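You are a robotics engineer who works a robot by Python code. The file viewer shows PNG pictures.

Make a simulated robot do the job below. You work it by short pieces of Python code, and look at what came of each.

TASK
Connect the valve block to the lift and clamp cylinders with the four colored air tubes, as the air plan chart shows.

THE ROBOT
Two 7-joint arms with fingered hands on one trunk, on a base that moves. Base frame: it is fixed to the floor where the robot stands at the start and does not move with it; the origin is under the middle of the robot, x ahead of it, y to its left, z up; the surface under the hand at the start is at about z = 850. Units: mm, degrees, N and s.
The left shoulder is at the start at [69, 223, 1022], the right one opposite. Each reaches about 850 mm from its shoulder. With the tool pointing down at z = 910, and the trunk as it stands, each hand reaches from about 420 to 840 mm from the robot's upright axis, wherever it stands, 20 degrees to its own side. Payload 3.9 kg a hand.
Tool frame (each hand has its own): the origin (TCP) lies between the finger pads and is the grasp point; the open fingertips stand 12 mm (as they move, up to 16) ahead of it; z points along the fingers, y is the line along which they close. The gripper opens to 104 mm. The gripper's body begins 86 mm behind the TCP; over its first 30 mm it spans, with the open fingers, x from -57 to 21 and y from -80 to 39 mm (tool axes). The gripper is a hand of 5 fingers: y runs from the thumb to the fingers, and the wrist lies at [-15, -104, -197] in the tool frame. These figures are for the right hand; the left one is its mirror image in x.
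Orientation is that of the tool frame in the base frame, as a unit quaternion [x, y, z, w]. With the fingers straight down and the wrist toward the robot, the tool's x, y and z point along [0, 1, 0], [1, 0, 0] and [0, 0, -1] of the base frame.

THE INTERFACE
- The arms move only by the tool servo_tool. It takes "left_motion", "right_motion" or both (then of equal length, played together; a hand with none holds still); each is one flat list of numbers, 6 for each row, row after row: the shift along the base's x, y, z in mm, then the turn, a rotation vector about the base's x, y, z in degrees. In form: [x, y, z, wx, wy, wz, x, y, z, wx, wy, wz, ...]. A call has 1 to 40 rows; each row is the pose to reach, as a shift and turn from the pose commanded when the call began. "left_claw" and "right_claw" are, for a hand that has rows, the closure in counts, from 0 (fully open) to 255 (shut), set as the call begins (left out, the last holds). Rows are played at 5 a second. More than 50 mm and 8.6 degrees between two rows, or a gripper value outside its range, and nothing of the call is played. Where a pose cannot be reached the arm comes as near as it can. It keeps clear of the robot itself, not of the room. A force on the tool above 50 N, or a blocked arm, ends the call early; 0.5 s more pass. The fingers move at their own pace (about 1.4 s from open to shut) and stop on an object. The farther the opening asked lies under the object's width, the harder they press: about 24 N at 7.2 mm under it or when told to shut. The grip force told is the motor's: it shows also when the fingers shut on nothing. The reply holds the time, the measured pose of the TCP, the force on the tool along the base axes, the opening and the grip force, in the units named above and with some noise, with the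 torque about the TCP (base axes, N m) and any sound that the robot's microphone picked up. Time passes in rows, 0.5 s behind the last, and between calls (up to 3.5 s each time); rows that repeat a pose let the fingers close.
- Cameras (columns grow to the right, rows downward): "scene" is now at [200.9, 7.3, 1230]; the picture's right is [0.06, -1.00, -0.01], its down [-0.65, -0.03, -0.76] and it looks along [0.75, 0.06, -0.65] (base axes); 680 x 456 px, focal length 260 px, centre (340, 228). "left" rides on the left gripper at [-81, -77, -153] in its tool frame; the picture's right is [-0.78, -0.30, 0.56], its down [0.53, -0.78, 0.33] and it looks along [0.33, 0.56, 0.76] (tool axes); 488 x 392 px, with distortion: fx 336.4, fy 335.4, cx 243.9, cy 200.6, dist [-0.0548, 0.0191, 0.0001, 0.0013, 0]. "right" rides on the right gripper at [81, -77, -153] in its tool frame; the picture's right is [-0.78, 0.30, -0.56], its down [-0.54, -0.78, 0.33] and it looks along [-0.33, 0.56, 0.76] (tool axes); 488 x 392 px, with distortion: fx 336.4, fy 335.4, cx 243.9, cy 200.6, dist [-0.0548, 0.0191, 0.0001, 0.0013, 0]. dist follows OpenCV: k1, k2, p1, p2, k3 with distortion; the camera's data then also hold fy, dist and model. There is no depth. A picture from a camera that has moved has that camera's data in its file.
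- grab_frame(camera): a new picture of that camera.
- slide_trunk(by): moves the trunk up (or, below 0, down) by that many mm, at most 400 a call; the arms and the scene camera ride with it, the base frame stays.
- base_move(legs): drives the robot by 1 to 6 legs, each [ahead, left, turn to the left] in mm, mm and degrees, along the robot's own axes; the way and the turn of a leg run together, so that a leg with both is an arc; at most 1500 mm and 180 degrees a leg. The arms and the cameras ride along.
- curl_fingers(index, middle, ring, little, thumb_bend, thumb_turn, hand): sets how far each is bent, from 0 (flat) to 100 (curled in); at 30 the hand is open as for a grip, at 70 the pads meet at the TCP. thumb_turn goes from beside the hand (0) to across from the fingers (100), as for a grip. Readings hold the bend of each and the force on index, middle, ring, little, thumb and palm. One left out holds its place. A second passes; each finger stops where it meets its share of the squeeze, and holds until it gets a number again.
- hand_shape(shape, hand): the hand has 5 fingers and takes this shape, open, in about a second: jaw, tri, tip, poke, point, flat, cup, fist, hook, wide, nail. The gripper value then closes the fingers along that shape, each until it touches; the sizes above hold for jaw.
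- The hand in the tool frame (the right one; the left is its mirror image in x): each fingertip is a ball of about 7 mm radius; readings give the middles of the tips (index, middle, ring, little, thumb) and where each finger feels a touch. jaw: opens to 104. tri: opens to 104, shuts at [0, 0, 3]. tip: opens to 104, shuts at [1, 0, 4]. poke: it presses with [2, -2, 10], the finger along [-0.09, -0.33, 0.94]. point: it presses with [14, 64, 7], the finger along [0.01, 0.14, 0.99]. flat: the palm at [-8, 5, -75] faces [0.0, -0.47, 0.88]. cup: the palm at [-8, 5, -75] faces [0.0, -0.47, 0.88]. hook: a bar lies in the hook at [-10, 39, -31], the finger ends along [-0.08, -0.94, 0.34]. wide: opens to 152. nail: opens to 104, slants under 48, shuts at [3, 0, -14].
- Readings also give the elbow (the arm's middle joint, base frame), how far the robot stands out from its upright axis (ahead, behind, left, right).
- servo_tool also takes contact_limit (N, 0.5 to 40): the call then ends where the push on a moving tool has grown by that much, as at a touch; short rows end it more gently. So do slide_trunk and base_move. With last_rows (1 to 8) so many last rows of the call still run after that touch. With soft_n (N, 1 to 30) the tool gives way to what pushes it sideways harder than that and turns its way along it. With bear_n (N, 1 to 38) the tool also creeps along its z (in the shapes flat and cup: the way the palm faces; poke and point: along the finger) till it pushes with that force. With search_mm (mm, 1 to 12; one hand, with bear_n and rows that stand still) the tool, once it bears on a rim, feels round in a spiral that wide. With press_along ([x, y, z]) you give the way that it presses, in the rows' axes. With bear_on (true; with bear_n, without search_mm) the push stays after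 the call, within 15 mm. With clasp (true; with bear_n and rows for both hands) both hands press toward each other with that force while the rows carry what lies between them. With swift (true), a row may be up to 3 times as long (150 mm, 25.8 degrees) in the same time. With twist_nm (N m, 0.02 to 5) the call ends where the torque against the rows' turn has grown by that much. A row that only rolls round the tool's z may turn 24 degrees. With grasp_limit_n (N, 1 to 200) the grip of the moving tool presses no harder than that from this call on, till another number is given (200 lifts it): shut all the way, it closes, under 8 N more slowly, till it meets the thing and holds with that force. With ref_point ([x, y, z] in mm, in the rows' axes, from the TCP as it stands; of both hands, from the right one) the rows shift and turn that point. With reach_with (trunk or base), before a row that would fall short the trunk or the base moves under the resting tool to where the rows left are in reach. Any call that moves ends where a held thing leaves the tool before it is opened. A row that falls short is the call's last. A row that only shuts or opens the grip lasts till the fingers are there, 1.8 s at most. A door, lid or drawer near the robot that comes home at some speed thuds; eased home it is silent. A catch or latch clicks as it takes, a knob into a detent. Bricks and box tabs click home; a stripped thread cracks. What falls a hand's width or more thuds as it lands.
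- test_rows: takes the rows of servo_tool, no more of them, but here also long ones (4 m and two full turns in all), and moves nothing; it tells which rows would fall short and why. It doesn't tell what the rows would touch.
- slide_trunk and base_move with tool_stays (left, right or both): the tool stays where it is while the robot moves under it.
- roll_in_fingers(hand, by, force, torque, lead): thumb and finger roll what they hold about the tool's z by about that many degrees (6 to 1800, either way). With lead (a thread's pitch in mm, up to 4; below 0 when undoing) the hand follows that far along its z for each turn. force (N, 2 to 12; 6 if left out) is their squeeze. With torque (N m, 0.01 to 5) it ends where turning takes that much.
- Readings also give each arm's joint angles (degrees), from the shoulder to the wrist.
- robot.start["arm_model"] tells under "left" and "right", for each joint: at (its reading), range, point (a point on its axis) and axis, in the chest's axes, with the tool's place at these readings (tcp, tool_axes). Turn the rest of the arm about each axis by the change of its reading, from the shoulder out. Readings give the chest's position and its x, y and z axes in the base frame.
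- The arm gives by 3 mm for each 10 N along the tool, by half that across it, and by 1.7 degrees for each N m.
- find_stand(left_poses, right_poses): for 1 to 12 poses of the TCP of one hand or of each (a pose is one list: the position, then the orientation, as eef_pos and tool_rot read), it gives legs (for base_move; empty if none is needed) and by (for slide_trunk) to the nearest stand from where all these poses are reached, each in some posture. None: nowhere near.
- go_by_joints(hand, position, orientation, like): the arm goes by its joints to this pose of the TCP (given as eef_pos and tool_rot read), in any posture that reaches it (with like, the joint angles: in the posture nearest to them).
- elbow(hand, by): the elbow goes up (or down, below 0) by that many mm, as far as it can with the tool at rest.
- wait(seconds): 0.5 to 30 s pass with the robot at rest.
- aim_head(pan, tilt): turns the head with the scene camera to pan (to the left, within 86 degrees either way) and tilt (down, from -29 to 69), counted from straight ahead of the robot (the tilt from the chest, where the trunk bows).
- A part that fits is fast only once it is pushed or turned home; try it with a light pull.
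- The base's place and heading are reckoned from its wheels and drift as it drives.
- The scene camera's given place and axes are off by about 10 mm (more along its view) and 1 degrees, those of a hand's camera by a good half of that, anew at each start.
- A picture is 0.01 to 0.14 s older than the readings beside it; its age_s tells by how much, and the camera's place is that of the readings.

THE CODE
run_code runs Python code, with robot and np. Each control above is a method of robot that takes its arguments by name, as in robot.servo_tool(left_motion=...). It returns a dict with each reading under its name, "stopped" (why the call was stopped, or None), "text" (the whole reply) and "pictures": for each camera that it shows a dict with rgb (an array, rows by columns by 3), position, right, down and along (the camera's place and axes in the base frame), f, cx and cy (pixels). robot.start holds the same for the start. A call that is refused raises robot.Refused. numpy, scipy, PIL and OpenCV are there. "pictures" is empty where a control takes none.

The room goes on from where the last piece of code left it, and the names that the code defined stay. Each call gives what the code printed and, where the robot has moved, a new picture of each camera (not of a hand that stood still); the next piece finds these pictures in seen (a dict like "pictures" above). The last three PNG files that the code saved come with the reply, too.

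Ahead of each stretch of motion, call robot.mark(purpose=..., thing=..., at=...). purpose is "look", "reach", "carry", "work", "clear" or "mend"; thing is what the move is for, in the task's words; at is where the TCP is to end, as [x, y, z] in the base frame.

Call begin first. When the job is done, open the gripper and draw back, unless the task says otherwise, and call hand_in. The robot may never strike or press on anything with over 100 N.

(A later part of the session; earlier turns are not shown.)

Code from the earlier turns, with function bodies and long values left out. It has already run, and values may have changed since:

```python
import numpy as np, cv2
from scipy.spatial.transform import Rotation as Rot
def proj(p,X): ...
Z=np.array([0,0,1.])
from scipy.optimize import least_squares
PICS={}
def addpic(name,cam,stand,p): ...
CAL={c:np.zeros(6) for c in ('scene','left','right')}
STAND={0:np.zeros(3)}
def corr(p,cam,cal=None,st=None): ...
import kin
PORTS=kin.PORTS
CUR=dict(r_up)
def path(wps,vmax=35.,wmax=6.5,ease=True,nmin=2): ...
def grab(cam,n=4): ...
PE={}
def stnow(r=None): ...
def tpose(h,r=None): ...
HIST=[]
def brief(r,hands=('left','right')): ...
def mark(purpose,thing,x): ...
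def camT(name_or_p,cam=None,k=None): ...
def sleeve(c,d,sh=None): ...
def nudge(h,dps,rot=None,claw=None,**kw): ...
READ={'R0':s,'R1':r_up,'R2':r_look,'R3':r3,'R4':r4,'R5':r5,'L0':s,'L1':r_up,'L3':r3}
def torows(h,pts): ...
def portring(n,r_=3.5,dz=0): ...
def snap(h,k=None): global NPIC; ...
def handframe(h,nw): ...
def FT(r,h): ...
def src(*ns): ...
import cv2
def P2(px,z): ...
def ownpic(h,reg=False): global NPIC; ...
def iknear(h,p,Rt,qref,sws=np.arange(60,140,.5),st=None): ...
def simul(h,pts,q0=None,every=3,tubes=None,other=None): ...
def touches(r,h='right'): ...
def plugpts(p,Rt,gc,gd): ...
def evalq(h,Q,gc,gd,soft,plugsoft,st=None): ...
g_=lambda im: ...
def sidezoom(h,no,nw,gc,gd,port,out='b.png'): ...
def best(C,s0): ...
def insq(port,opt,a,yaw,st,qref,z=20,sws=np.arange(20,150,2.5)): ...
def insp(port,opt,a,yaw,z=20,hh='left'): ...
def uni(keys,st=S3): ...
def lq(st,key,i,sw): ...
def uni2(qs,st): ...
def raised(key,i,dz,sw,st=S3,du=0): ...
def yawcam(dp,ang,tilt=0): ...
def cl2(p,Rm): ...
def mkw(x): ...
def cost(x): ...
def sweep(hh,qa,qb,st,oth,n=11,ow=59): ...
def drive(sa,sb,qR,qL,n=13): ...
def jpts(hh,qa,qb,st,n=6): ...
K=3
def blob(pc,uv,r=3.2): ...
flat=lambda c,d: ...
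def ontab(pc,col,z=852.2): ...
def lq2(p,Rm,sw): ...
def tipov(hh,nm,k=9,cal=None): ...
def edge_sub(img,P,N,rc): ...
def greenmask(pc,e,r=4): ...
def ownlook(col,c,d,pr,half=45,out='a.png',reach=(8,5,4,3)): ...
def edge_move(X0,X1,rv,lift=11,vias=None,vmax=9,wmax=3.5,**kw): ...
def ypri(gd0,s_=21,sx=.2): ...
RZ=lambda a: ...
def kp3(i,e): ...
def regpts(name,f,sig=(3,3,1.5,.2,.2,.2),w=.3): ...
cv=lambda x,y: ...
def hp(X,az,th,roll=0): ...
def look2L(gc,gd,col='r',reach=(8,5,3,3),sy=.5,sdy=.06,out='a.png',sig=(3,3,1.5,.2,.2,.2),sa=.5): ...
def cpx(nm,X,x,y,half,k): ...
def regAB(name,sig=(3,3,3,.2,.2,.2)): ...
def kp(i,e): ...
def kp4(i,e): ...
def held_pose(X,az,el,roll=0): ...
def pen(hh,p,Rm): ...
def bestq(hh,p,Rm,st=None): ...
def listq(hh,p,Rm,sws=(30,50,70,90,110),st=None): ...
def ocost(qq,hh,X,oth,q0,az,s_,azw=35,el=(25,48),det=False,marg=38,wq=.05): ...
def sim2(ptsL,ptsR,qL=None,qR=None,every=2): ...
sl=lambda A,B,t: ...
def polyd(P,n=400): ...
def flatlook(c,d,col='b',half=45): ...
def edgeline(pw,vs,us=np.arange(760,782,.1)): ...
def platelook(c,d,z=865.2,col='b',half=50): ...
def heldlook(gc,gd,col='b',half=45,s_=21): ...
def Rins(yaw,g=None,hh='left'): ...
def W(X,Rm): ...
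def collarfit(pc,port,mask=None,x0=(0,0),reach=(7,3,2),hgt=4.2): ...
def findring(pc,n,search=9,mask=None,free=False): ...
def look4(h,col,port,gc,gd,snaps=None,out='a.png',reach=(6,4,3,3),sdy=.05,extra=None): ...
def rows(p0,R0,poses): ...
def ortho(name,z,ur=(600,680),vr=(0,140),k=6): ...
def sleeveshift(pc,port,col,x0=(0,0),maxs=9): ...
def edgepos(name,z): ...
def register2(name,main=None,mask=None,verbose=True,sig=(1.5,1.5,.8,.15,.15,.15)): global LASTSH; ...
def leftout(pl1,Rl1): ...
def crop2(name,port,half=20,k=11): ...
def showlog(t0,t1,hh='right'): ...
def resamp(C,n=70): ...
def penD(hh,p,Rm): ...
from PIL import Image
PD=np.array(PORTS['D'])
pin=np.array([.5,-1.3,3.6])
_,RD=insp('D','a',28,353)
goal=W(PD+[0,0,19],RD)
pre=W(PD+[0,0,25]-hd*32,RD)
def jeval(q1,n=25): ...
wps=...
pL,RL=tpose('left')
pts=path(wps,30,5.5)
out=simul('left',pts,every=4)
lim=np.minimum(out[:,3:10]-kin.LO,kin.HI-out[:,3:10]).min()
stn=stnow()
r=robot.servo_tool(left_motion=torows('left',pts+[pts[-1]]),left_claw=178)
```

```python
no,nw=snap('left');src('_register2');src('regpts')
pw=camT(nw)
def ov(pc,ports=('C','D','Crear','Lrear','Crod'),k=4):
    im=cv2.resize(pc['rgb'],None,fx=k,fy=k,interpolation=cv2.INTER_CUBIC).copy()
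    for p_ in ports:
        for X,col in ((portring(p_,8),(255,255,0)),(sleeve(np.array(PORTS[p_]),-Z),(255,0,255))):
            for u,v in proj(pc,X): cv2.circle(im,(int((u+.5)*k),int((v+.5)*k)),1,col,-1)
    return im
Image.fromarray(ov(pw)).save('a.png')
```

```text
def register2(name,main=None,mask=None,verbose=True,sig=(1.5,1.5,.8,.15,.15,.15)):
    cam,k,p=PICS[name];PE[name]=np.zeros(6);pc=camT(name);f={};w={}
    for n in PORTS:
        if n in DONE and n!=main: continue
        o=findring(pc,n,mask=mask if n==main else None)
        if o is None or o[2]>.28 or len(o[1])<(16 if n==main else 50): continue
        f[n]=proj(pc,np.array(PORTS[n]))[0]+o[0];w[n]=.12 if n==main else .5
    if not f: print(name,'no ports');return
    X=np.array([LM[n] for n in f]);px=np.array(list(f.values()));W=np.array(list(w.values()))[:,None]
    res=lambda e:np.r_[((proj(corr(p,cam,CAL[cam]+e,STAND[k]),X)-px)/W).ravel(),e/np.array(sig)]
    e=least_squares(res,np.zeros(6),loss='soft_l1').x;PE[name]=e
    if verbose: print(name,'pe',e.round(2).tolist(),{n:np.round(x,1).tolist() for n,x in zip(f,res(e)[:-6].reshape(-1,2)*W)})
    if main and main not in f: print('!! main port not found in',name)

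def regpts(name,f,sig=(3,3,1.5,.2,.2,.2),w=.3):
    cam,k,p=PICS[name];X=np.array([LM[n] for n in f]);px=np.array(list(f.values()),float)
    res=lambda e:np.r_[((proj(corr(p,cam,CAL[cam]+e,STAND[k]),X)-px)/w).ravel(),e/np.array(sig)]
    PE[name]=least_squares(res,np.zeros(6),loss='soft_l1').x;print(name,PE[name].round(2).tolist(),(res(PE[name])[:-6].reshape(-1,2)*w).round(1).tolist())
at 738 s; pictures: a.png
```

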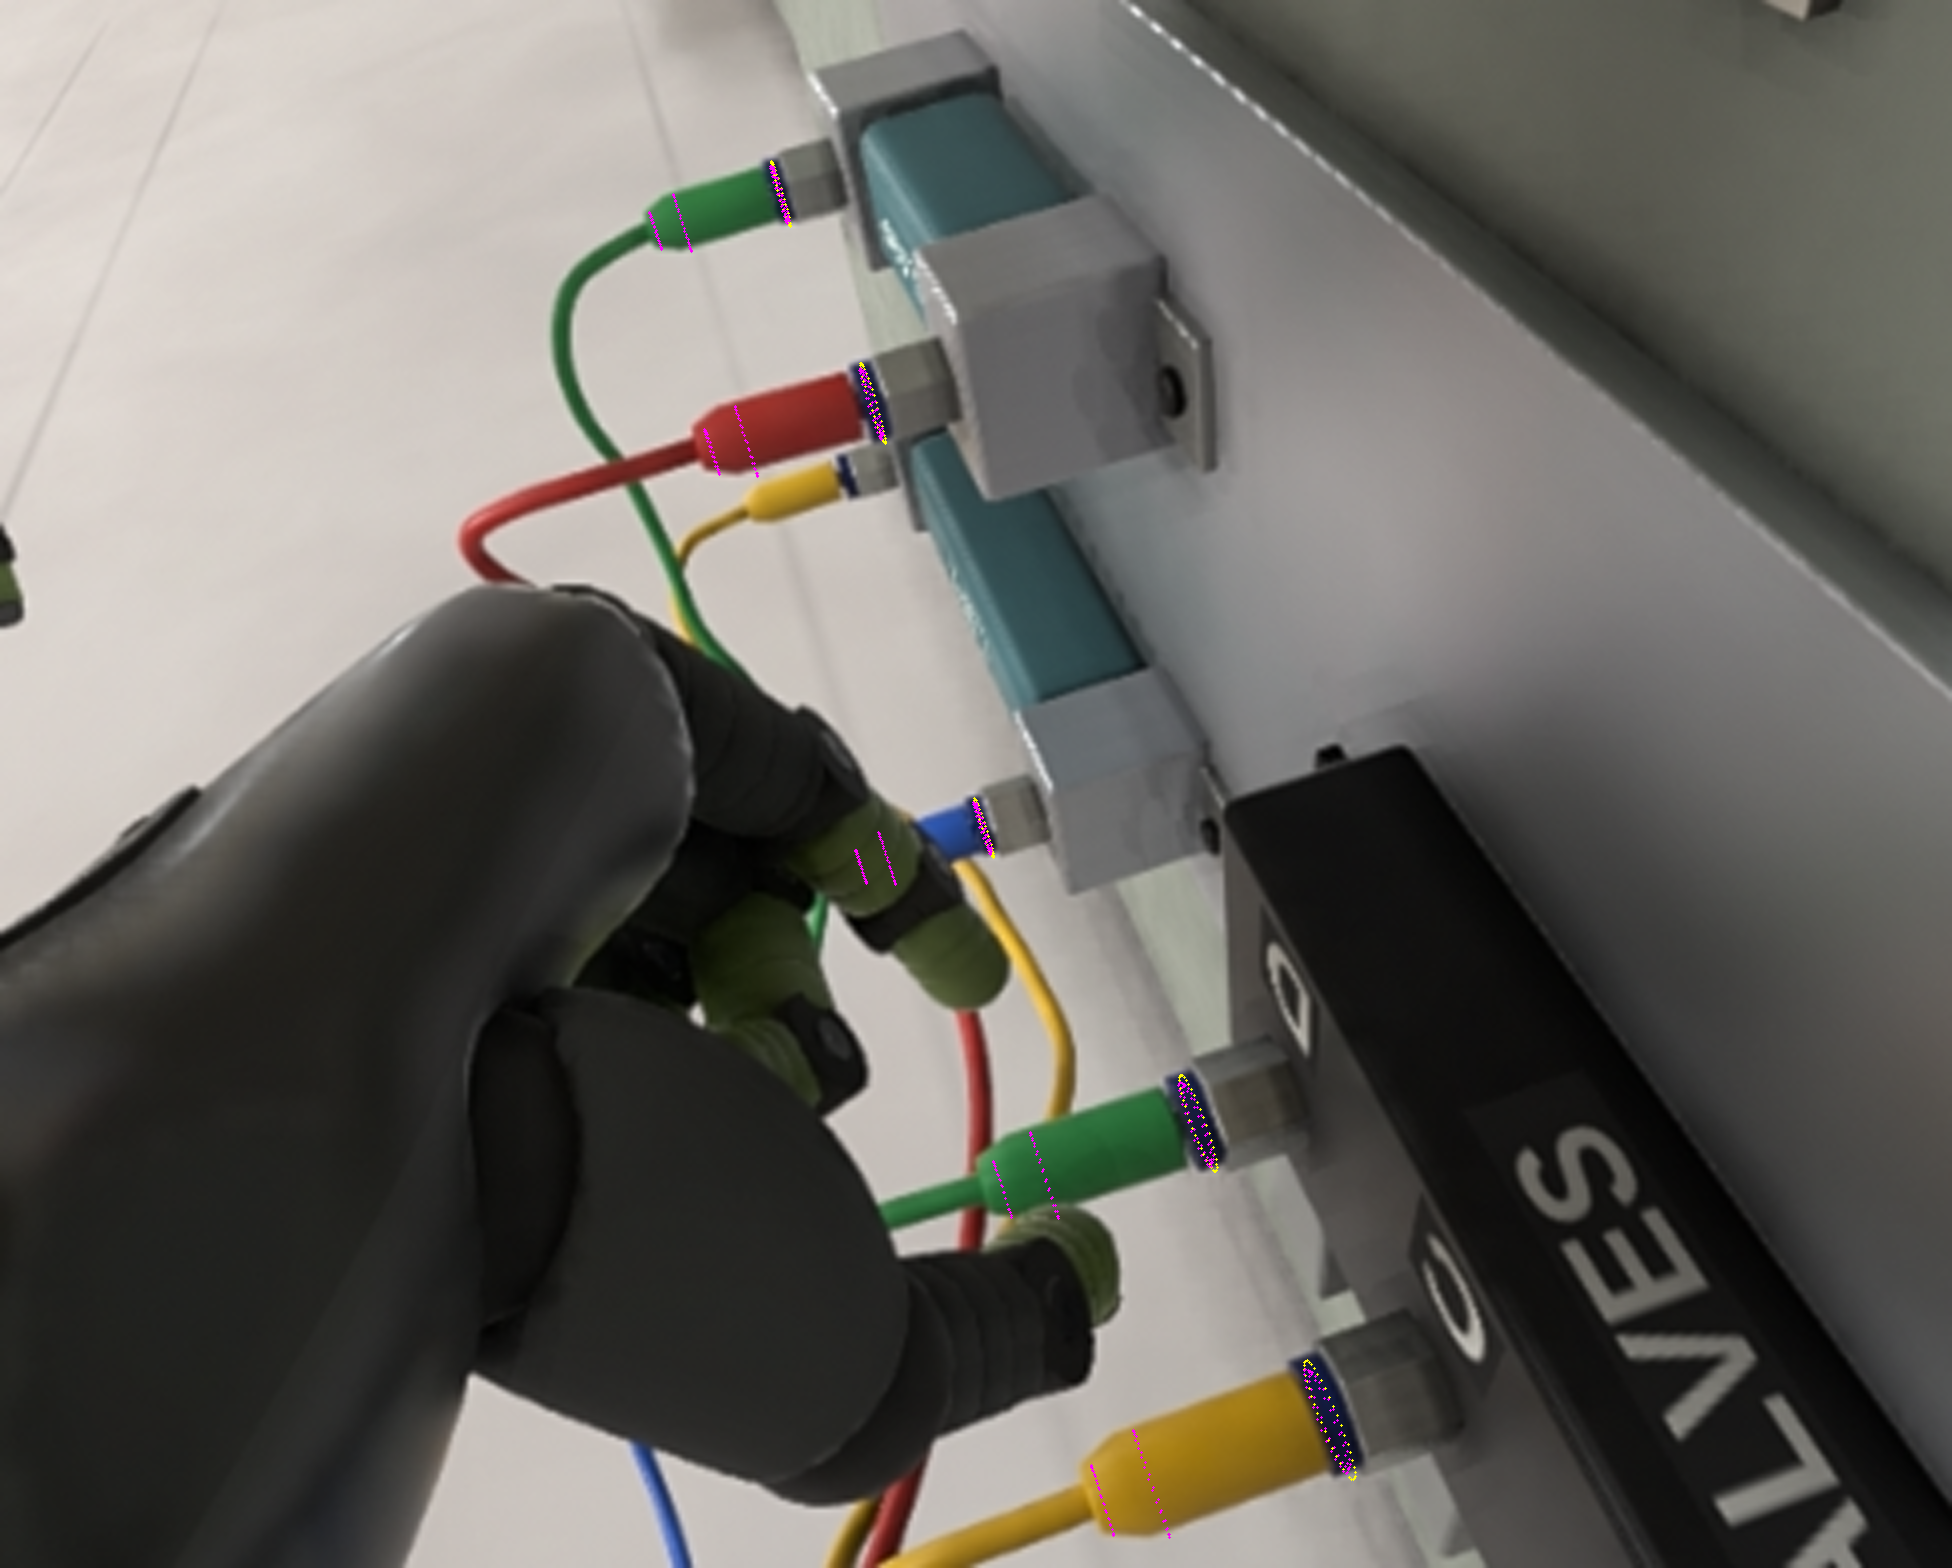

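```python
big_=grab('left',16);addpic('wS','left',K,big_);READ['wS']=CUR
ims=[crop2('wS',p_,half=h_,k=k_) for p_,h_,k_ in (('Lrod',20,15),('Crod',25,12),('Crear',30,10),('Lrear',20,15),('D',37.5,8),('C',50,6))] if False else None
def crop3(name,port,mm=26,size=600):
    pc=camT(name);X=np.array(PORTS[port])+[0,0,10];u,v=proj(pc,X)[0];up=proj(pc,X+[0,0,1])[0]-[u,v];sc=np.linalg.norm(up);up/=sc;rt=np.array([-up[1],up[0]]);half=mm*sc;k=size/2/half
    M=np.c_[rt/k,-up/k,np.array([u,v])-half*rt+half*up];im=cv2.warpAffine(pc['rgb'],M,(size,size),flags=cv2.INTER_LANCZOS4|cv2.WARP_INVERSE_MAP).copy()
    cv2.putText(im,port+' %.2fpx/mm'%sc,(5,24),0,.8,(0,0,0),2);return im
ims=[crop3('wS',p_,30) for p_ in ('Lrod','Crod','Crear','Lrear','D','C')]
Image.fromarray(np.vstack([np.hstack(ims[:3]),np.hstack(ims[3:])])).save('a.png')
```

```text
at 738 s; pictures: a.png
```

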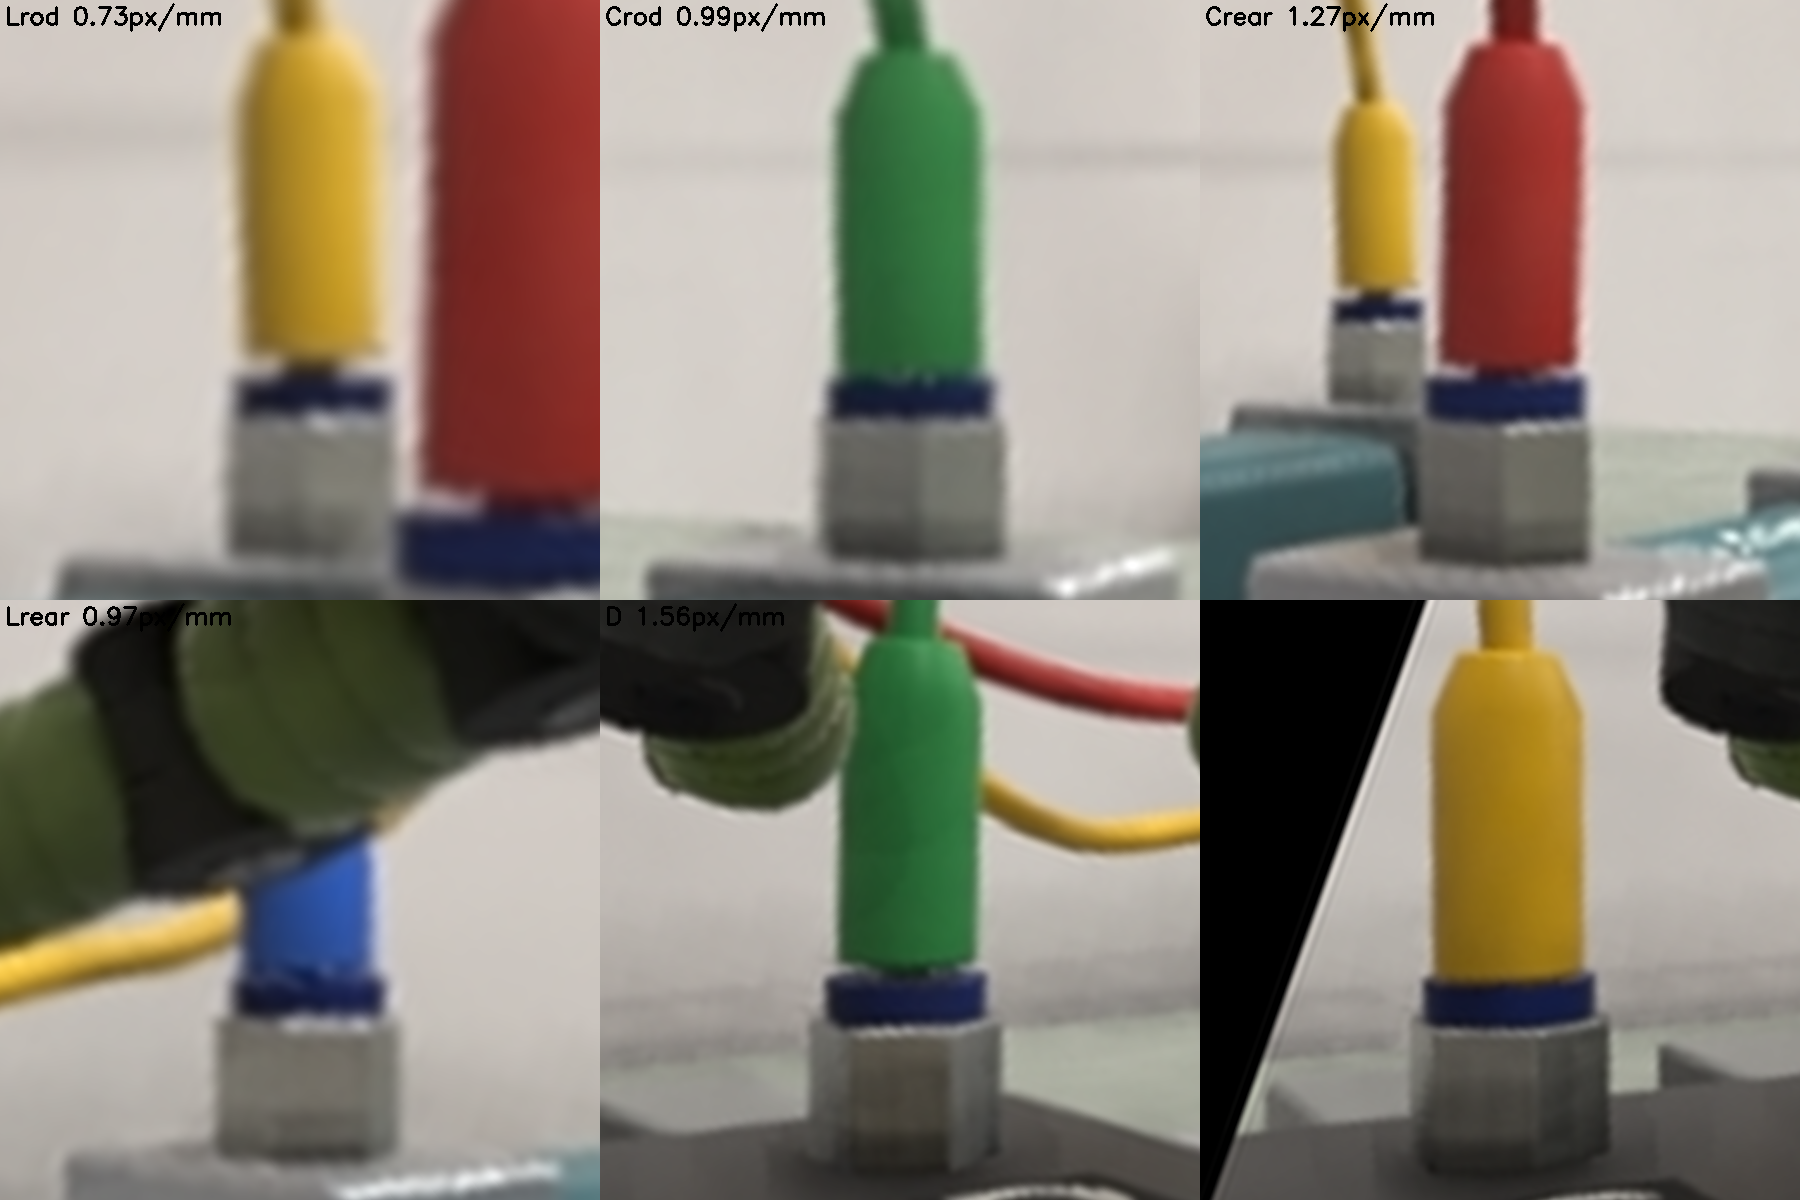

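```python
print(len(HIST))
ev=[i for i,r in enumerate(HIST) if r.get('heard')]
for i in ev: print(i,HIST[i]['time_s'],HIST[i]['heard'])
```

```text
344
12 47.8 snap
13 50.6 pop
23 70.8 snap
29 78.2 pop
59 154.4 snap
91 229.4 snap
94 233.4 pop
100 245.0 snap
101 248.0 pop
107 262.6 snap
119 288.6 thud
154 362.6 snap
180 417.6 snap
239 537.0 snap
280 615.3 snap
306 666.2 snap
337 722.9 snap
at 738 s; pictures: none, as the robot has not moved
```

```python
def listev(i0,a=-3,b=7):
    r=HIST[i0];best=None
    for hh in ('left','right'):
        try: p_=tpose(hh,r)[0]
        except: continue
        for n,P in PORTS.items():
            d=np.linalg.norm(p_-np.array(P)-[0,0,20])
            if best is None or d<best[0]: best=(d,hh,n)
    d,hh,n=best;print('==== event',i0,hh,n,'d %.0f'%d)
    for i in range(i0+a,min(i0+b,len(HIST))):
        r=HIST[i];p_,R_=tpose(hh,r);f=np.array(r[hh+'_fingertips']);m=p_+R_@((f[0]+f[4])/2)
        print(i,r['time_s'],'z %.1f pinchz %.1f'%(p_[2]-PORTS[n][2],m[2]-PORTS[n][2]),'F',np.round(FT(r,hh),1),'w',r[hh+'_gripper_width'],'gf',r[hh+'_gripper_force'],r.get('heard') or '',(r['stopped'] or '')[:40])
for i0,b in ((12,3),(23,8),(59,7),(91,5),(100,3),(107,8)): listev(i0,-3,b)
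```

```text
==== event 12 right Crod d 11
9 42.1 z 25.5 pinchz 24.3 F [-1.4  0.2 -1.8] w 8.0 gf 19.4  stopped in row 8 (right hand): the force
10 44.1 z 21.2 pinchz 20.9 F [-0.4 -0.4  8.8] w 7.9 gf 24.1  
11 45.9 z 18.1 pinchz 18.6 F [-2.1 -2.9 17.6] w 8.5 gf 23.9  
12 47.8 z 11.8 pinchz 12.6 F [ 2.2  0.3 20.1] w 8.5 gf 23.6 snap 
13 50.6 z 23.3 pinchz 23.0 F [ 0.2 -0.   0.2] w 9.0 gf 16.7 pop 
14 52.9 z 30.3 pinchz 30.8 F [ 0.3 -0.9  0.2] w 8.9 gf 11.1  
==== event 23 right Crod d 10
20 66.3 z 20.4 pinchz 17.1 F [-0.1 -0.2 -0.2] w 23.6 gf 0.1  
21 67.2 z 29.5 pinchz 26.3 F [-1.  -0.9 -1. ] w 23.6 gf 0.0  
22 69.2 z 29.6 pinchz 26.6 F [-0.3 -1.   0. ] w 6.2 gf 24.1  
23 70.8 z 22.2 pinchz 19.9 F [-1.1 -3.1 16.2] w 6.3 gf 24.6 snap 
24 72.1 z 22.0 pinchz 19.1 F [-1.8 -2.   2.7] w 6.4 gf 23.9  
25 73.9 z 23.7 pinchz 21.1 F [-1.  -0.2 -0.2] w 3.6 gf 23.7  
26 75.5 z 27.1 pinchz 23.5 F [-1.4 -1.1 -4.1] w 2.7 gf 24.0  
27 76.4 z 28.5 pinchz 24.7 F [-1.6 -1.3 -4.1] w 2.7 gf 24.2  
28 77.3 z 32.8 pinchz 28.6 F [-1.  -2.1 -3.6] w 2.7 gf 24.1  
29 78.2 z 33.1 pinchz 29.3 F [-0.5 -1.7 -2.3] w 2.7 gf 24.1 pop 
30 79.0 z 41.0 pinchz 36.8 F [-0.3  0.3  0. ] w 2.4 gf 24.1  
==== event 59 right Crod d 8
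56 149.4 z 29.0 pinchz 26.0 F [0.  0.  0.1] w 19.8 gf 0.1  
57 150.0 z 29.1 pinchz 26.1 F [ 0.3 -0.5 -0.2] w 19.8 gf 0.1  
58 152.9 z 24.0 pinchz 22.1 F [-2.2  0.4 15.8] w 5.7 gf 24.0  
59 154.4 z 17.9 pinchz 16.8 F [-0.3  3.4 18.4] w 5.6 gf 23.9 snap 
60 155.7 z 10.4 pinchz 10.4 F [-1.4  4.  18.6] w 5.7 gf 24.1  
61 157.4 z 14.7 pinchz 13.7 F [-1.6  7.  -0.1] w 4.8 gf 15.3  
62 160.7 z 20.9 pinchz 17.7 F [-0.9 -0.8 -0.1] w 21.3 gf 0.1  
63 161.2 z 20.2 pinchz 17.0 F [ 0.7 -0.1  0.4] w 21.2 gf 0.1  
64 163.8 z 22.4 pinchz 18.7 F [ 0.1 -6.3 -5.5] w 6.1 gf 15.0  
65 164.7 z 26.0 pinchz 21.0 F [-0.2 -0.1 -0.1] w 98.4 gf 0.0  
==== event 91 right Lrod d 11
88 223.4 z 25.5 pinchz 23.7 F [-0.8 -0.2 -1.5] w 90.0 gf 0.1  
89 225.0 z 34.0 pinchz 30.6 F [0.2 0.3 0.1] w 25.3 gf 0.0  
90 228.1 z 31.7 pinchz 28.5 F [-0.2 -0.6 14.6] w 6.5 gf 24.1  
91 229.4 z 25.8 pinchz 22.6 F [-0.7 -2.3 20.4] w 6.5 gf 24.0 snap 
92 230.7 z 27.2 pinchz 23.9 F [2.  0.3 2.7] w 6.5 gf 23.3  
93 232.1 z 28.7 pinchz 25.2 F [ 1.9  1.5 -0.3] w 6.3 gf 16.6  
94 233.4 z 39.4 pinchz 36.1 F [-0.4 -0.  -0.2] w 7.2 gf 16.0 pop 
95 235.8 z 43.8 pinchz 40.6 F [ 0.2 -0.1  0.8] w 7.6 gf 10.1  
==== event 100 right Lrod d 11
97 238.7 z 41.8 pinchz 38.6 F [-0.8 -0.2 -0.4] w 7.6 gf 13.8  
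98 240.8 z 36.7 pinchz 33.6 F [-0.  -0.3 -0.9] w 7.6 gf 13.9  stopped in row 8 (right hand): the force
99 242.6 z 31.6 pinchz 28.4 F [-2.1 -1.7 11.1] w 6.5 gf 23.4  
100 245.0 z 24.7 pinchz 21.6 F [-1.6 -3.7 22.7] w 6.9 gf 24.2 snap 
101 248.0 z 38.4 pinchz 35.3 F [-0.2 -0.6 -0.6] w 5.8 gf 15.7 pop 
102 250.9 z 41.3 pinchz 38.2 F [ 0.4  1.2 -0.3] w 6.1 gf 12.6  
==== event 107 right Lrod d 11
104 254.2 z 37.5 pinchz 34.9 F [-0.2  0.3  3.8] w 6.5 gf 14.0  
105 256.3 z 39.2 pinchz 36.3 F [0.3 0.1 0.7] w 6.5 gf 14.1  stopped in row 8 (right hand): the force
106 259.3 z 34.8 pinchz 31.8 F [-0.5 -0.1 -1.2] w 6.5 gf 14.2  stopped in row 11 (right hand): the forc
107 262.6 z 24.3 pinchz 21.9 F [-1.8 -1.6 23.4] w 6.0 gf 25.0 snap 
108 263.9 z 25.9 pinchz 22.9 F [ 0.4 -1.4  2.4] w 5.4 gf 15.2  
109 265.0 z 28.8 pinchz 25.6 F [-0.9  1.4 -7.2] w 4.4 gf 14.7  
110 265.9 z 29.3 pinchz 26.6 F [-0.5 -0.1 -9.9] w 5.2 gf 14.6  
111 266.5 z 28.8 pinchz 26.3 F [ 0.7  1.1 -3.2] w 5.1 gf 14.4  
112 269.2 z 29.2 pinchz 25.9 F [ 0.1  0.1 -0.3] w 32.0 gf 0.1  
113 272.7 z -19.9 pinchz -22.8 F [ 0.2 -0.2  0. ] w 32.0 gf 0.0  
114 274.3 z -42.4 pinchz -45.1 F [-0.6 -0.5  0.4] w 32.0 gf 0.0
at 738 s; pictures: none, as the robot has not moved
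```

```python
for i0,b in ((154,8),(180,7),(239,7),(280,7),(306,7),(337,6)): listev(i0,-4,b)
```

```text
==== event 154 right Crear d 13
150 352.9 z 17.3 pinchz 15.1 F [ 0.5 -0.2  2.9] w 7.6 gf 13.2  stopped in row 3 (right hand): the force
151 356.9 z 35.3 pinchz 32.0 F [-1.1  0.6  0.5] w 30.5 gf 0.0  
152 357.9 z 32.9 pinchz 30.0 F [0.2 0.5 0.8] w 23.5 gf 0.1  
153 360.0 z 33.3 pinchz 29.8 F [0.1 0.  0.6] w 3.3 gf 11.3  
154 362.6 z 12.9 pinchz 12.6 F [-11.    0.2   8.7] w 0.8 gf 24.2 snap 
155 364.3 z 26.9 pinchz 23.8 F [-0.  -0.3 -0.2] w 29.9 gf 0.0  
156 365.5 z 24.9 pinchz 21.1 F [ 0.1  1.  -0.3] w 19.8 gf 0.0  
157 367.4 z 24.8 pinchz 22.2 F [ 0.5 -0.7  0.5] w 4.8 gf 10.8  
158 368.3 z 26.4 pinchz 23.2 F [-0.8 -2.6 -4.3] w 3.0 gf 24.1  
159 368.8 z 26.8 pinchz 23.0 F [-1.4 -2.  -6.5] w 2.4 gf 23.9  
160 369.3 z 26.9 pinchz 22.7 F [-2.5 -2.2 -9.6] w 2.2 gf 23.7  
161 370.1 z 26.4 pinchz 22.2 F [-0.8 -4.6  0.3] w 2.2 gf 23.9  
==== event 180 right C d 7
176 410.1 z 38.0 pinchz 35.8 F [0.1 0.9 0.3] w 11.4 gf 10.1  
177 412.7 z 29.2 pinchz 27.9 F [-0.1  0.2  0.3] w 10.1 gf 21.9  stopped in row 10 (right hand): the forc
178 414.9 z 25.6 pinchz 23.6 F [-0.1  0.3  1.5] w 10.2 gf 22.0  stopped in row 7 (right hand): the force
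179 416.2 z 21.8 pinchz 21.2 F [ 0.8 -1.1 15.8] w 10.2 gf 24.2  
180 417.6 z 14.6 pinchz 15.4 F [-1.4 -2.2 17.9] w 9.7 gf 24.3 snap 
181 418.7 z 16.2 pinchz 16.6 F [-0.6 -0.9  4.7] w 9.7 gf 24.1  
182 419.3 z 16.5 pinchz 16.8 F [ 0.6 -0.1  2.3] w 9.7 gf 24.2  
183 419.9 z 17.0 pinchz 17.3 F [-1.   1.2 -1.7] w 9.8 gf 24.1  
184 420.8 z 17.5 pinchz 17.4 F [-1.2  0.5 -4.9] w 9.8 gf 24.0  
185 421.3 z 18.2 pinchz 18.5 F [-2.9  0.6 -8.8] w 9.4 gf 23.5  
186 422.0 z 16.6 pinchz 16.4 F [-3.4 -2.1 -4.9] w 9.4 gf 23.6  
==== event 239 right D d 12
235 530.4 z 28.6 pinchz 27.3 F [ 0.1 -0.3  0.2] w 21.2 gf 0.2  
236 532.3 z 28.8 pinchz 27.6 F [0.1 0.3 0.3] w 11.4 gf 12.2  
237 533.3 z 29.3 pinchz 27.3 F [-0.4  0.1  0.4] w 11.4 gf 11.9  
238 535.2 z 25.0 pinchz 24.6 F [-2.3 -1.6 13.7] w 9.0 gf 23.6  
239 537.0 z 14.9 pinchz 15.7 F [ 0.2  1.7 16.3] w 8.2 gf 24.3 snap 
240 537.9 z 17.7 pinchz 17.6 F [-0.8  2.9  3.4] w 7.6 gf 23.9  
241 538.4 z 19.5 pinchz 18.8 F [ 0.5  2.6 -0.6] w 7.5 gf 24.3  
242 538.9 z 19.9 pinchz 19.2 F [-0.1  3.1  0.5] w 7.5 gf 24.0  
243 539.6 z 20.4 pinchz 19.5 F [0.9 3.8 0.1] w 7.2 gf 24.5  
244 540.1 z 20.7 pinchz 19.8 F [ 0.6  3.5 -2.6] w 7.2 gf 23.9  
245 540.6 z 20.4 pinchz 18.7 F [ 1.1  5.  -2.8] w 7.3 gf 24.0  
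==== event 280 left A d 9
276 608.6 z 47.5 pinchz 47.0 F [-0.6  0.3  0.3] w 8.0 gf 11.3  
277 609.6 z 36.8 pinchz 36.3 F [-0.2  0.1  0. ] w 8.2 gf 11.1  
278 611.7 z 29.1 pinchz 28.6 F [ 0.2  0.1 -0.6] w 7.9 gf 11.2  stopped in row 8 (left hand): the force 
279 613.7 z 23.8 pinchz 24.3 F [ 0.4  2.8 14.5] w 6.0 gf 23.8  
280 615.3 z 14.3 pinchz 17.2 F [-1.6  6.1 20.1] w 6.5 gf 23.5 snap 
281 616.6 z 18.2 pinchz 19.9 F [ 0.6  4.1 -0.5] w 6.8 gf 15.4  
282 617.0 z 18.7 pinchz 20.2 F [ 0.4  4.3 -3.7] w 6.8 gf 14.6  
283 617.7 z 20.1 pinchz 22.4 F [ 0.2  4.2 -9.4] w 7.3 gf 14.9  
284 619.4 z 38.0 pinchz 36.5 F [-0.4  0.7 -0.5] w 32.5 gf 0.0  
285 624.7 z 13.1 pinchz 10.0 F [-0.2  0.5 -0.1] w 32.5 gf 0.1  
286 626.3 z -23.2 pinchz -26.3 F [0.2 0.1 0.5] w 32.5 gf 0.1  
==== event 306 left Lrear d 7
302 659.2 z 46.6 pinchz 43.9 F [ 0.5  1.1 -0.6] w 8.5 gf 11.8  
303 660.3 z 39.6 pinchz 37.0 F [-0.1 -0.1  0. ] w 8.5 gf 11.6  
304 662.1 z 32.0 pinchz 30.3 F [ 0.3 -1.1  4.5] w 8.5 gf 12.3  
305 664.3 z 24.7 pinchz 24.1 F [-1.5 -2.3 13.7] w 6.9 gf 23.7  
306 666.2 z 17.4 pinchz 18.2 F [-0.5 -1.9 18.8] w 6.6 gf 24.0 snap 
307 667.4 z 21.0 pinchz 19.9 F [ 0.1 -2.9  1.3] w 4.3 gf 14.8  
308 667.9 z 22.2 pinchz 20.3 F [-0.5 -2.8 -0.4] w 4.3 gf 15.0  
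309 668.6 z 23.4 pinchz 21.4 F [-1.2 -2.  -4.4] w 4.2 gf 15.2  
310 669.2 z 24.0 pinchz 21.1 F [-1.2 -1.5 -8.3] w 4.2 gf 14.9  
311 670.3 z 21.4 pinchz 19.4 F [-1.1 -0.5  0.3] w 30.3 gf 0.1  
312 676.3 z -25.3 pinchz -28.9 F [0.1 0.3 0.1] w 30.6 gf 0.0  
==== event 337 left B d 8
333 715.3 z 41.5 pinchz 41.7 F [ 0.   0.1 -0.4] w 8.3 gf 11.4  
334 716.3 z 36.3 pinchz 36.3 F [ 0.6  0.3 -0.4] w 8.3 gf 11.2  
335 718.7 z 27.5 pinchz 27.5 F [ 0.7 -0.3  0.3] w 8.9 gf 11.8  stopped in row 8 (left hand): the force 
336 721.1 z 21.8 pinchz 22.1 F [-0.1 -0.2 16.1] w 6.8 gf 23.3  
337 722.9 z 13.7 pinchz 15.7 F [ 3.   1.6 18.7] w 7.3 gf 24.1 snap 
338 724.4 z 16.3 pinchz 18.9 F [ 2.6  1.5 -5.3] w 7.2 gf 15.2  
339 725.0 z 19.4 pinchz 20.5 F [ 0.5  0.3 -9.5] w 7.3 gf 15.2  
340 726.0 z 15.4 pinchz 14.8 F [-0.5  0.1  0.4] w 25.6 gf 0.1  
341 730.0 z 139.9 pinchz 137.6 F [-0.4  0.7  0.2] w 31.6 gf 0.2  
342 733.1 z 138.1 pinchz 135.8 F [ 0.4 -1.1  0.1] w 31.6 gf 0.1
at 738 s; pictures: none, as the robot has not moved
```

```python
def collarside(pc,port,x0=(0,0,1.5),mm=13,k=10):
    """centre of the dark blue collar seen from the side -> pixel"""
    X=np.array(PORTS[port])+[0,0,-2.1]+np.array(x0,float);u,v=proj(pc,X)[0];up=proj(pc,X+[0,0,1])[0]-[u,v];sc=np.linalg.norm(up);up/=sc;rt=np.array([-up[1],up[0]]);half=mm*sc;size=2*mm*k;kk=size/2/half
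    M=np.c_[rt/kk,-up/kk,np.array([u,v])-half*rt+half*up];im=cv2.warpAffine(pc['rgb'],M,(size,size),flags=cv2.INTER_CUBIC|cv2.WARP_INVERSE_MAP).astype(float)
    m=(im[...,2]-im[...,1]>14)&(im[...,1]<75)&(im[...,0]<75)&(im[...,2]<125);m=cv2.morphologyEx(m.astype(np.uint8),cv2.MORPH_OPEN,np.ones((9,9),np.uint8))>0
    ys,xs=np.nonzero(m)
    if len(xs)<500: return None
    c=np.array([(np.percentile(xs,1)+np.percentile(xs,99))/2,ys.mean(),1]);return M@c,np.ptp(xs)/k,m.sum(0).max()/k
def regside(name,ports,sig=(3,3,3,.15,.15,.15)):
    cam,k,p=PICS[name];PE[name]=np.zeros(6);pc=camT(name);f={}
    for n in ports:
        o=collarside(pc,n)
        if o is not None and o[1]>13.5: f[n]=o[0];print(n,'w %.1f h %.1f'%o[1:],end='; ')
    X=np.array([np.array(PORTS[n])+[0,0,-2.1] for n in f]);px=np.array(list(f.values()))
    res=lambda e:np.r_[((proj(corr(p,cam,CAL[cam]+e,STAND[k]),X)-px)/.3).ravel(),e/np.array(sig)]
    PE[name]=least_squares(res,np.zeros(6),loss='soft_l1').x;print('\n',name,PE[name].round(2).tolist(),(res(PE[name])[:-6].reshape(-1,2)*.3).round(1).tolist())
for n in (nw,'wS'):
    regside(n,('C','D','Crear','Crod','Lrod','Lrear'));p_,Rm=handframe('left',n);print('tcp',p_,'tcp-read',p_-tpose('left')[0],'rot',np.degrees(Rot.from_matrix(Rm@tpose('left')[1].T).as_rotvec()))
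print('goal',goal[0],'move',goal[0]-p_)
Image.fromarray(ov(camT('wS'))[:,:]).save('a.png')
```

```text
C w 16.2 h 4.0; D w 14.4 h 4.8; Crear w 21.0 h 4.5; Crod w 14.6 h 3.2; Lrod w 16.4 h 2.7; Lrear w 13.8 h 13.6; 
 w274 [-63.02, -144.88, 103.7, 20.97, -4.44, 0.99] [[-1.5, -0.1], [0.3, 2.8], [2.9, -0.2], [-0.0, 0.2], [-4.7, -0.0], [0.0, -1.3]]
tcp [ 543.3 -259.2  937.6] tcp-read [ -67.5 -243.2    2.2] rot [  1.2   2.  -21.3]
C w 16.3 h 4.0; D w 14.4 h 4.7; Crear w 21.0 h 4.6; Crod w 14.6 h 3.3; Lrod w 16.1 h 2.7; Lrear w 13.7 h 13.7; 
 wS [-62.56, -145.14, 103.59, 20.92, -4.55, 1.01] [[-1.5, -0.1], [0.3, 2.8], [2.9, -0.1], [-0.0, 0.1], [-4.6, 0.0], [0.0, -1.4]]
tcp [ 543.2 -259.1  937.5] tcp-read [ -67.6 -243.1    2.1] rot [  1.1   1.9 -21.3]
goal [642.1 -22.2 927.4] move [ 98.9 236.9 -10.1]
at 738 s; pictures: a.png
```

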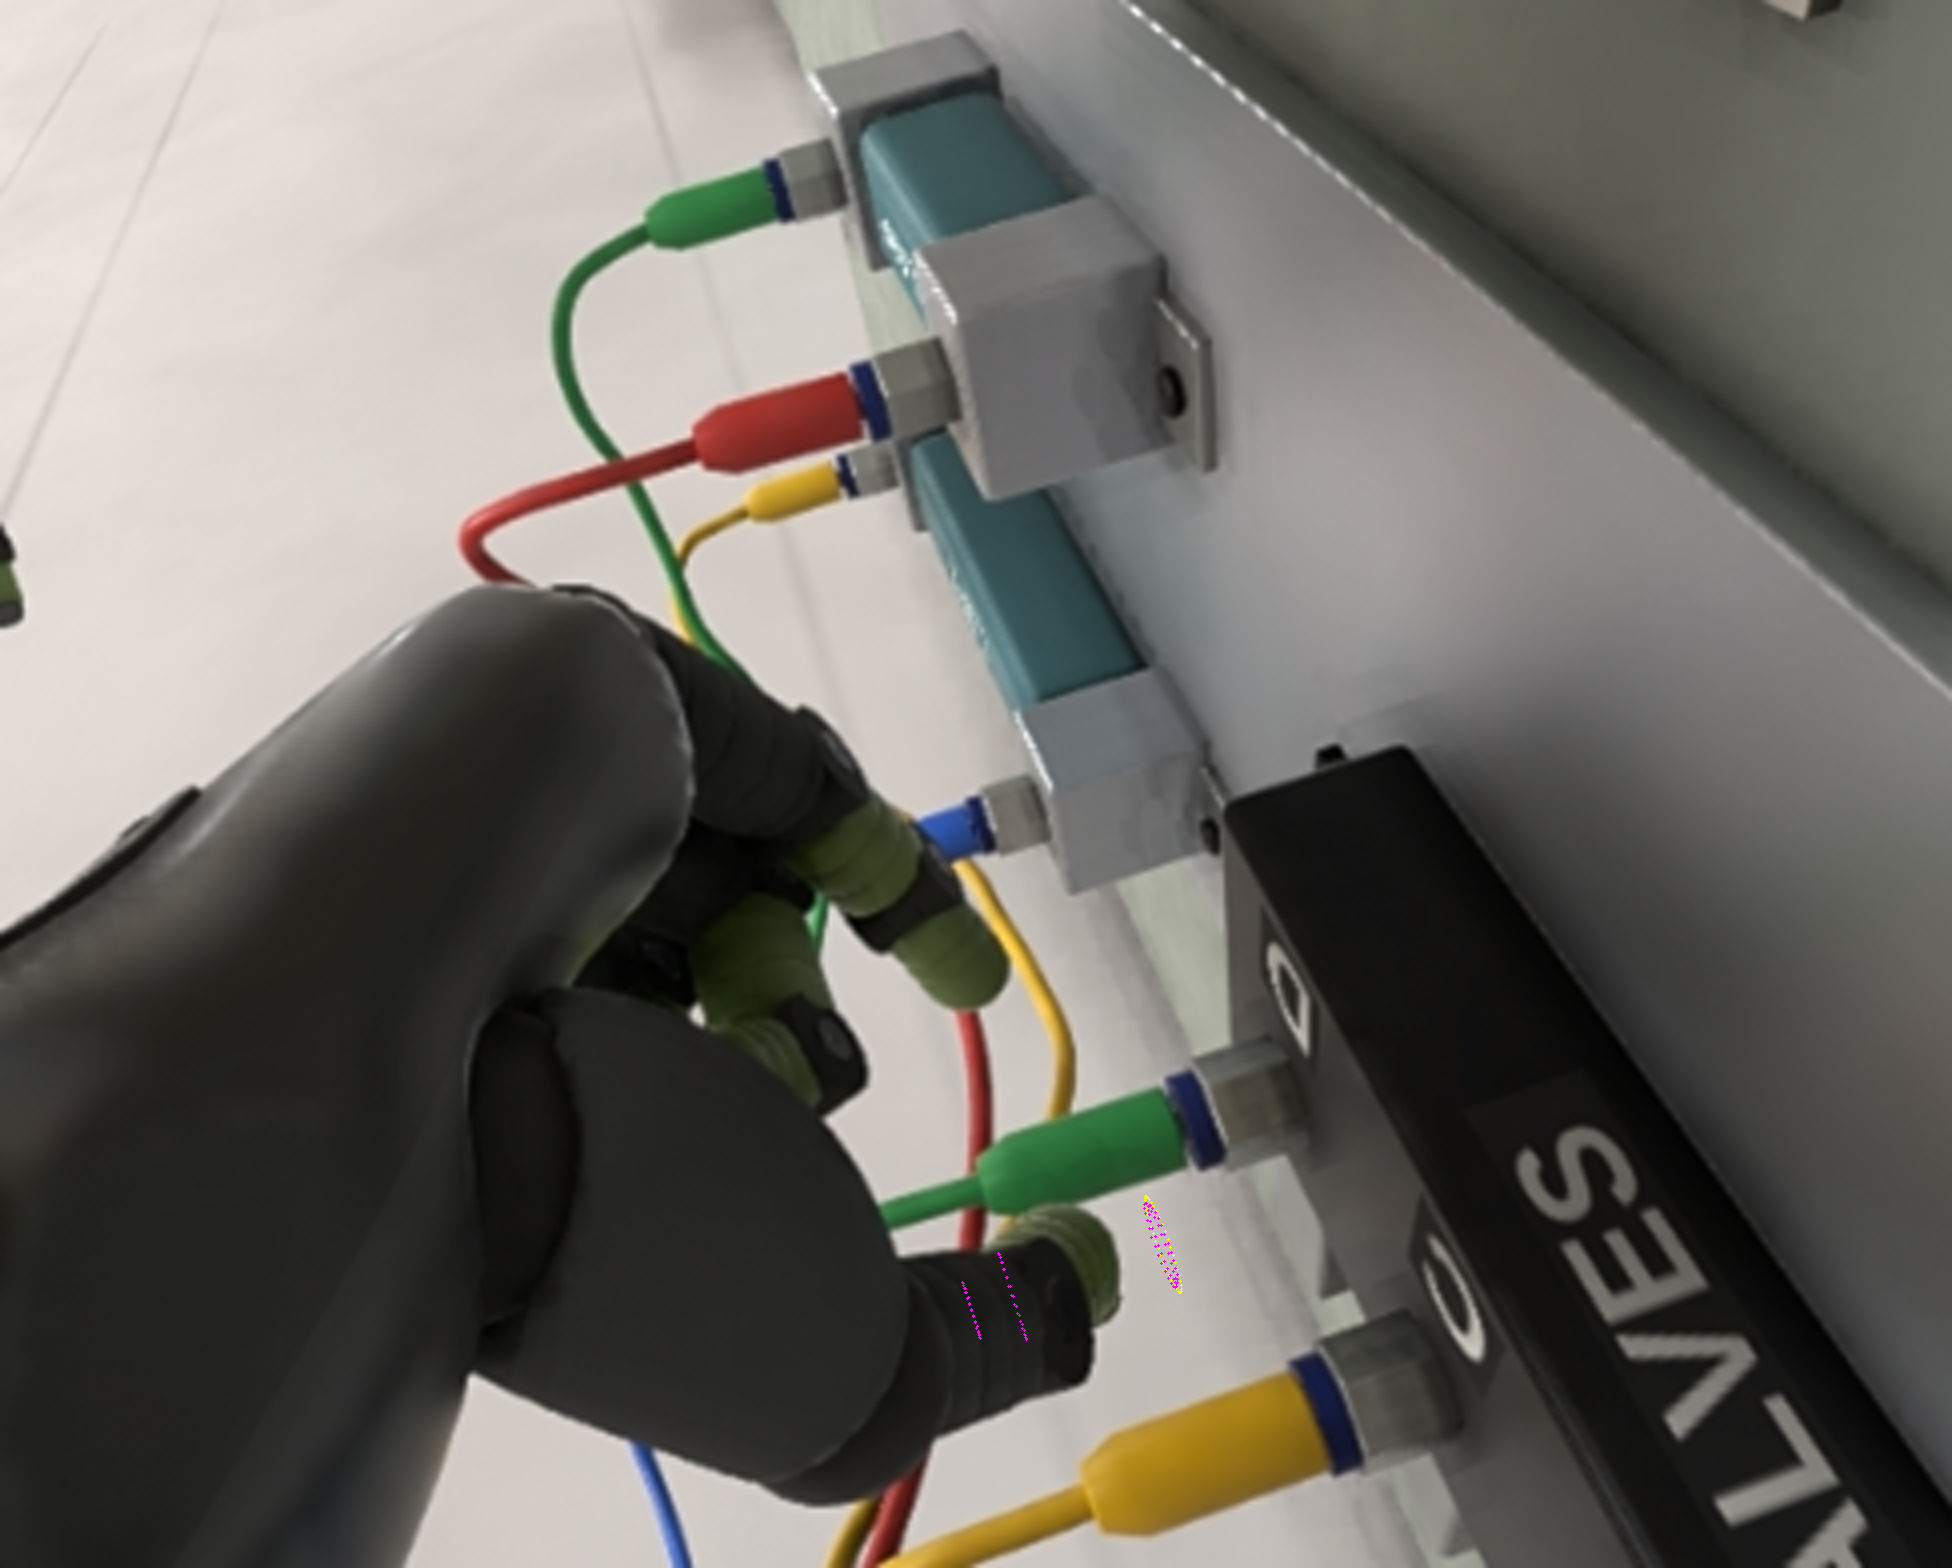

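```python
PE[nw]=np.zeros(6);PE['wS']=np.zeros(6)
def crop3px(name,port,xy,mm=30,size=600):
    pc=camT(name);X=np.array(PORTS[port])+[0,0,10];u,v=proj(pc,X)[0];up=proj(pc,X+[0,0,1])[0]-[u,v];sc=np.linalg.norm(up);up/=sc;rt=np.array([-up[1],up[0]]);half=mm*sc;k=size/2/half
    return np.c_[rt/k,-up/k,np.array([u,v])-half*rt+half*up]@[*xy,1]
def regT(name,X,px,sig=(3,3,3,.15,.15,.15),w=.3):
    def res(e):
        PE[name]=e;return np.r_[((proj(camT(name),X)-px)/w).ravel(),e/np.array(sig)]
    e=least_squares(res,np.zeros(6),loss='soft_l1',diff_step=None).x;rr=res(e);print(name,e.round(2).tolist(),(rr[:-6].reshape(-1,2)*w).round(1).tolist())
obs={'Lrod':(314,397),'Crod':(312,398),'Crear':(307,399),'Lrear':(311,398),'D':(307,400),'C':(309,402)}
px=np.array([crop3px('wS',n,xy) for n,xy in obs.items()]);X=np.array([np.array(PORTS[n])+[0,0,-2.1] for n in obs])
regT('wS',X,px)
p_,Rm=handframe('left','wS');print('tcp',p_,'tcp-read',p_-tpose('left')[0],'rot',np.degrees(Rot.from_matrix(Rm@tpose('left')[1].T).as_rotvec()))
print('goal',goal[0],'move',goal[0]-p_)
pw=camT('wS');im=ov(pw);f=np.array(CUR['left_fingertips'])
for j in (0,4):
    X=p_+Rm@f[j];u,v=proj(pw,X)[0];cv2.circle(im,(int((u+.5)*4),int((v+.5)*4)),int(4*7*pw['f']/((X-pw['position'])@pw['along'])),(0,255,255),1)
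Image.fromarray(im[700:,600:1600]).save('a.png')
```

```text
wS [1.67, -0.39, -0.06, -0.11, 0.12, 0.03] [[-0.0, 0.1], [0.0, 0.1], [0.0, -0.1], [0.1, 0.0], [0.1, -0.2], [-0.1, 0.1]]
tcp [612.2 -17.2 934.7] tcp-read [ 1.4 -1.2 -0.7] rot [-0.   0.1  0.2]
goal [642.1 -22.2 927.4] move [29.8 -5.  -7.3]
at 738 s; pictures: a.png
```

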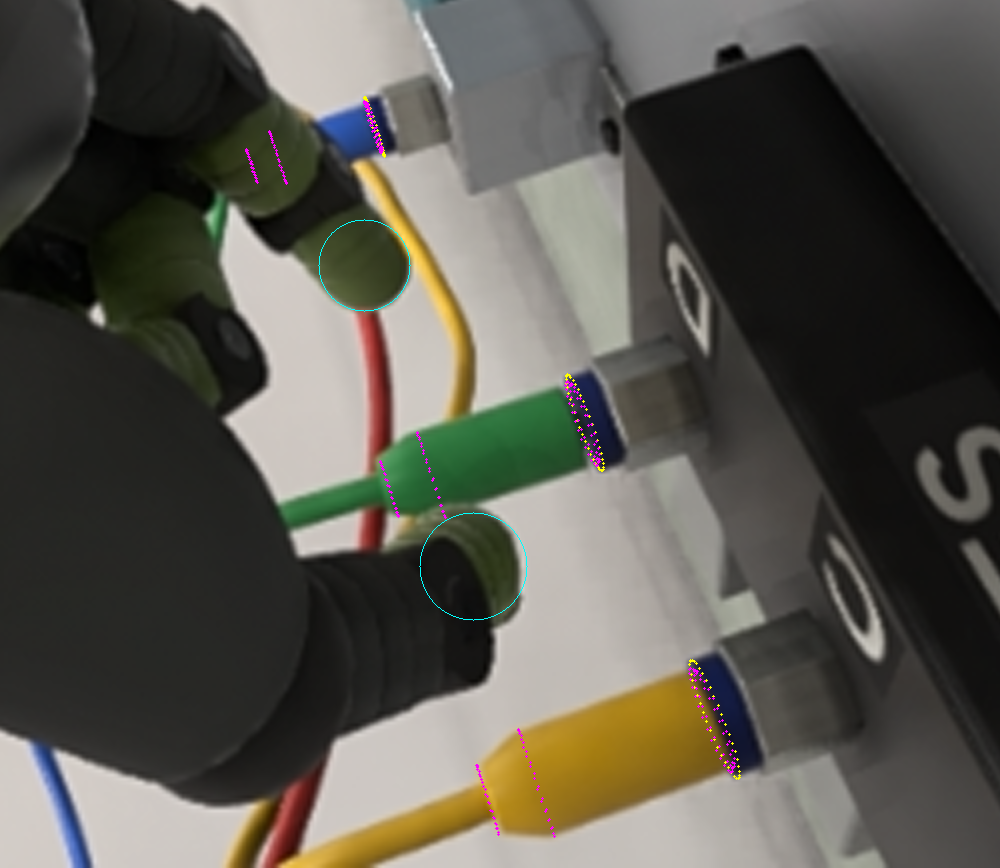

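```python
mv=goal[0]-p_+[0,0,2]
mark('reach','green tube plug at valve port D',goal[0]+[0,0,2])
r=nudge('left',[mv*t for t in (.15,.45,.75,.93,1,1)],claw=190,contact_limit=4)
nw=ownpic('left');print(r['left_fingertips'],touches(r,'left'))
PE[nw]=PE['wS'].copy();pw=camT(nw);p_,Rm=handframe('left',nw);print('pinch - port',p_+Rm@pin-PD)
im=ov(pw);Image.fromarray(im[500:,500:1700]).save('a.png')
```

```text
t 740.1 stopped: None | trunk [-384.0, 8.0] chest [ 129.6  -49.3 1268. ]
left T [640.7 -23.2 929. ] F(t) [-0.3  0.3 -0.2] Tq [-0.01, 0.02, -0.03] w 25.4 gf 0.0 ff [0.0, 0.1, 0.0, 0.0, 0.0, 0.0] 
    q [33.2, 81.6, -88.1, 129.9, 132.7, 46.3, -136.8] sw 117 clear 68
  >> left joints allow a turn about the tool's z of : [20.0, -260.0]
[[0.5, 20.0, 3.9], [9.2, -3.4, -47.9], [25.5, -7.0, -55.7], [36.3, -8.0, -61.6], [-0.3, -20.8, 2.9]] []
pinch - port [ 1.  -0.8 20.5]
at 740 s; pictures: scene, left, a.png
```

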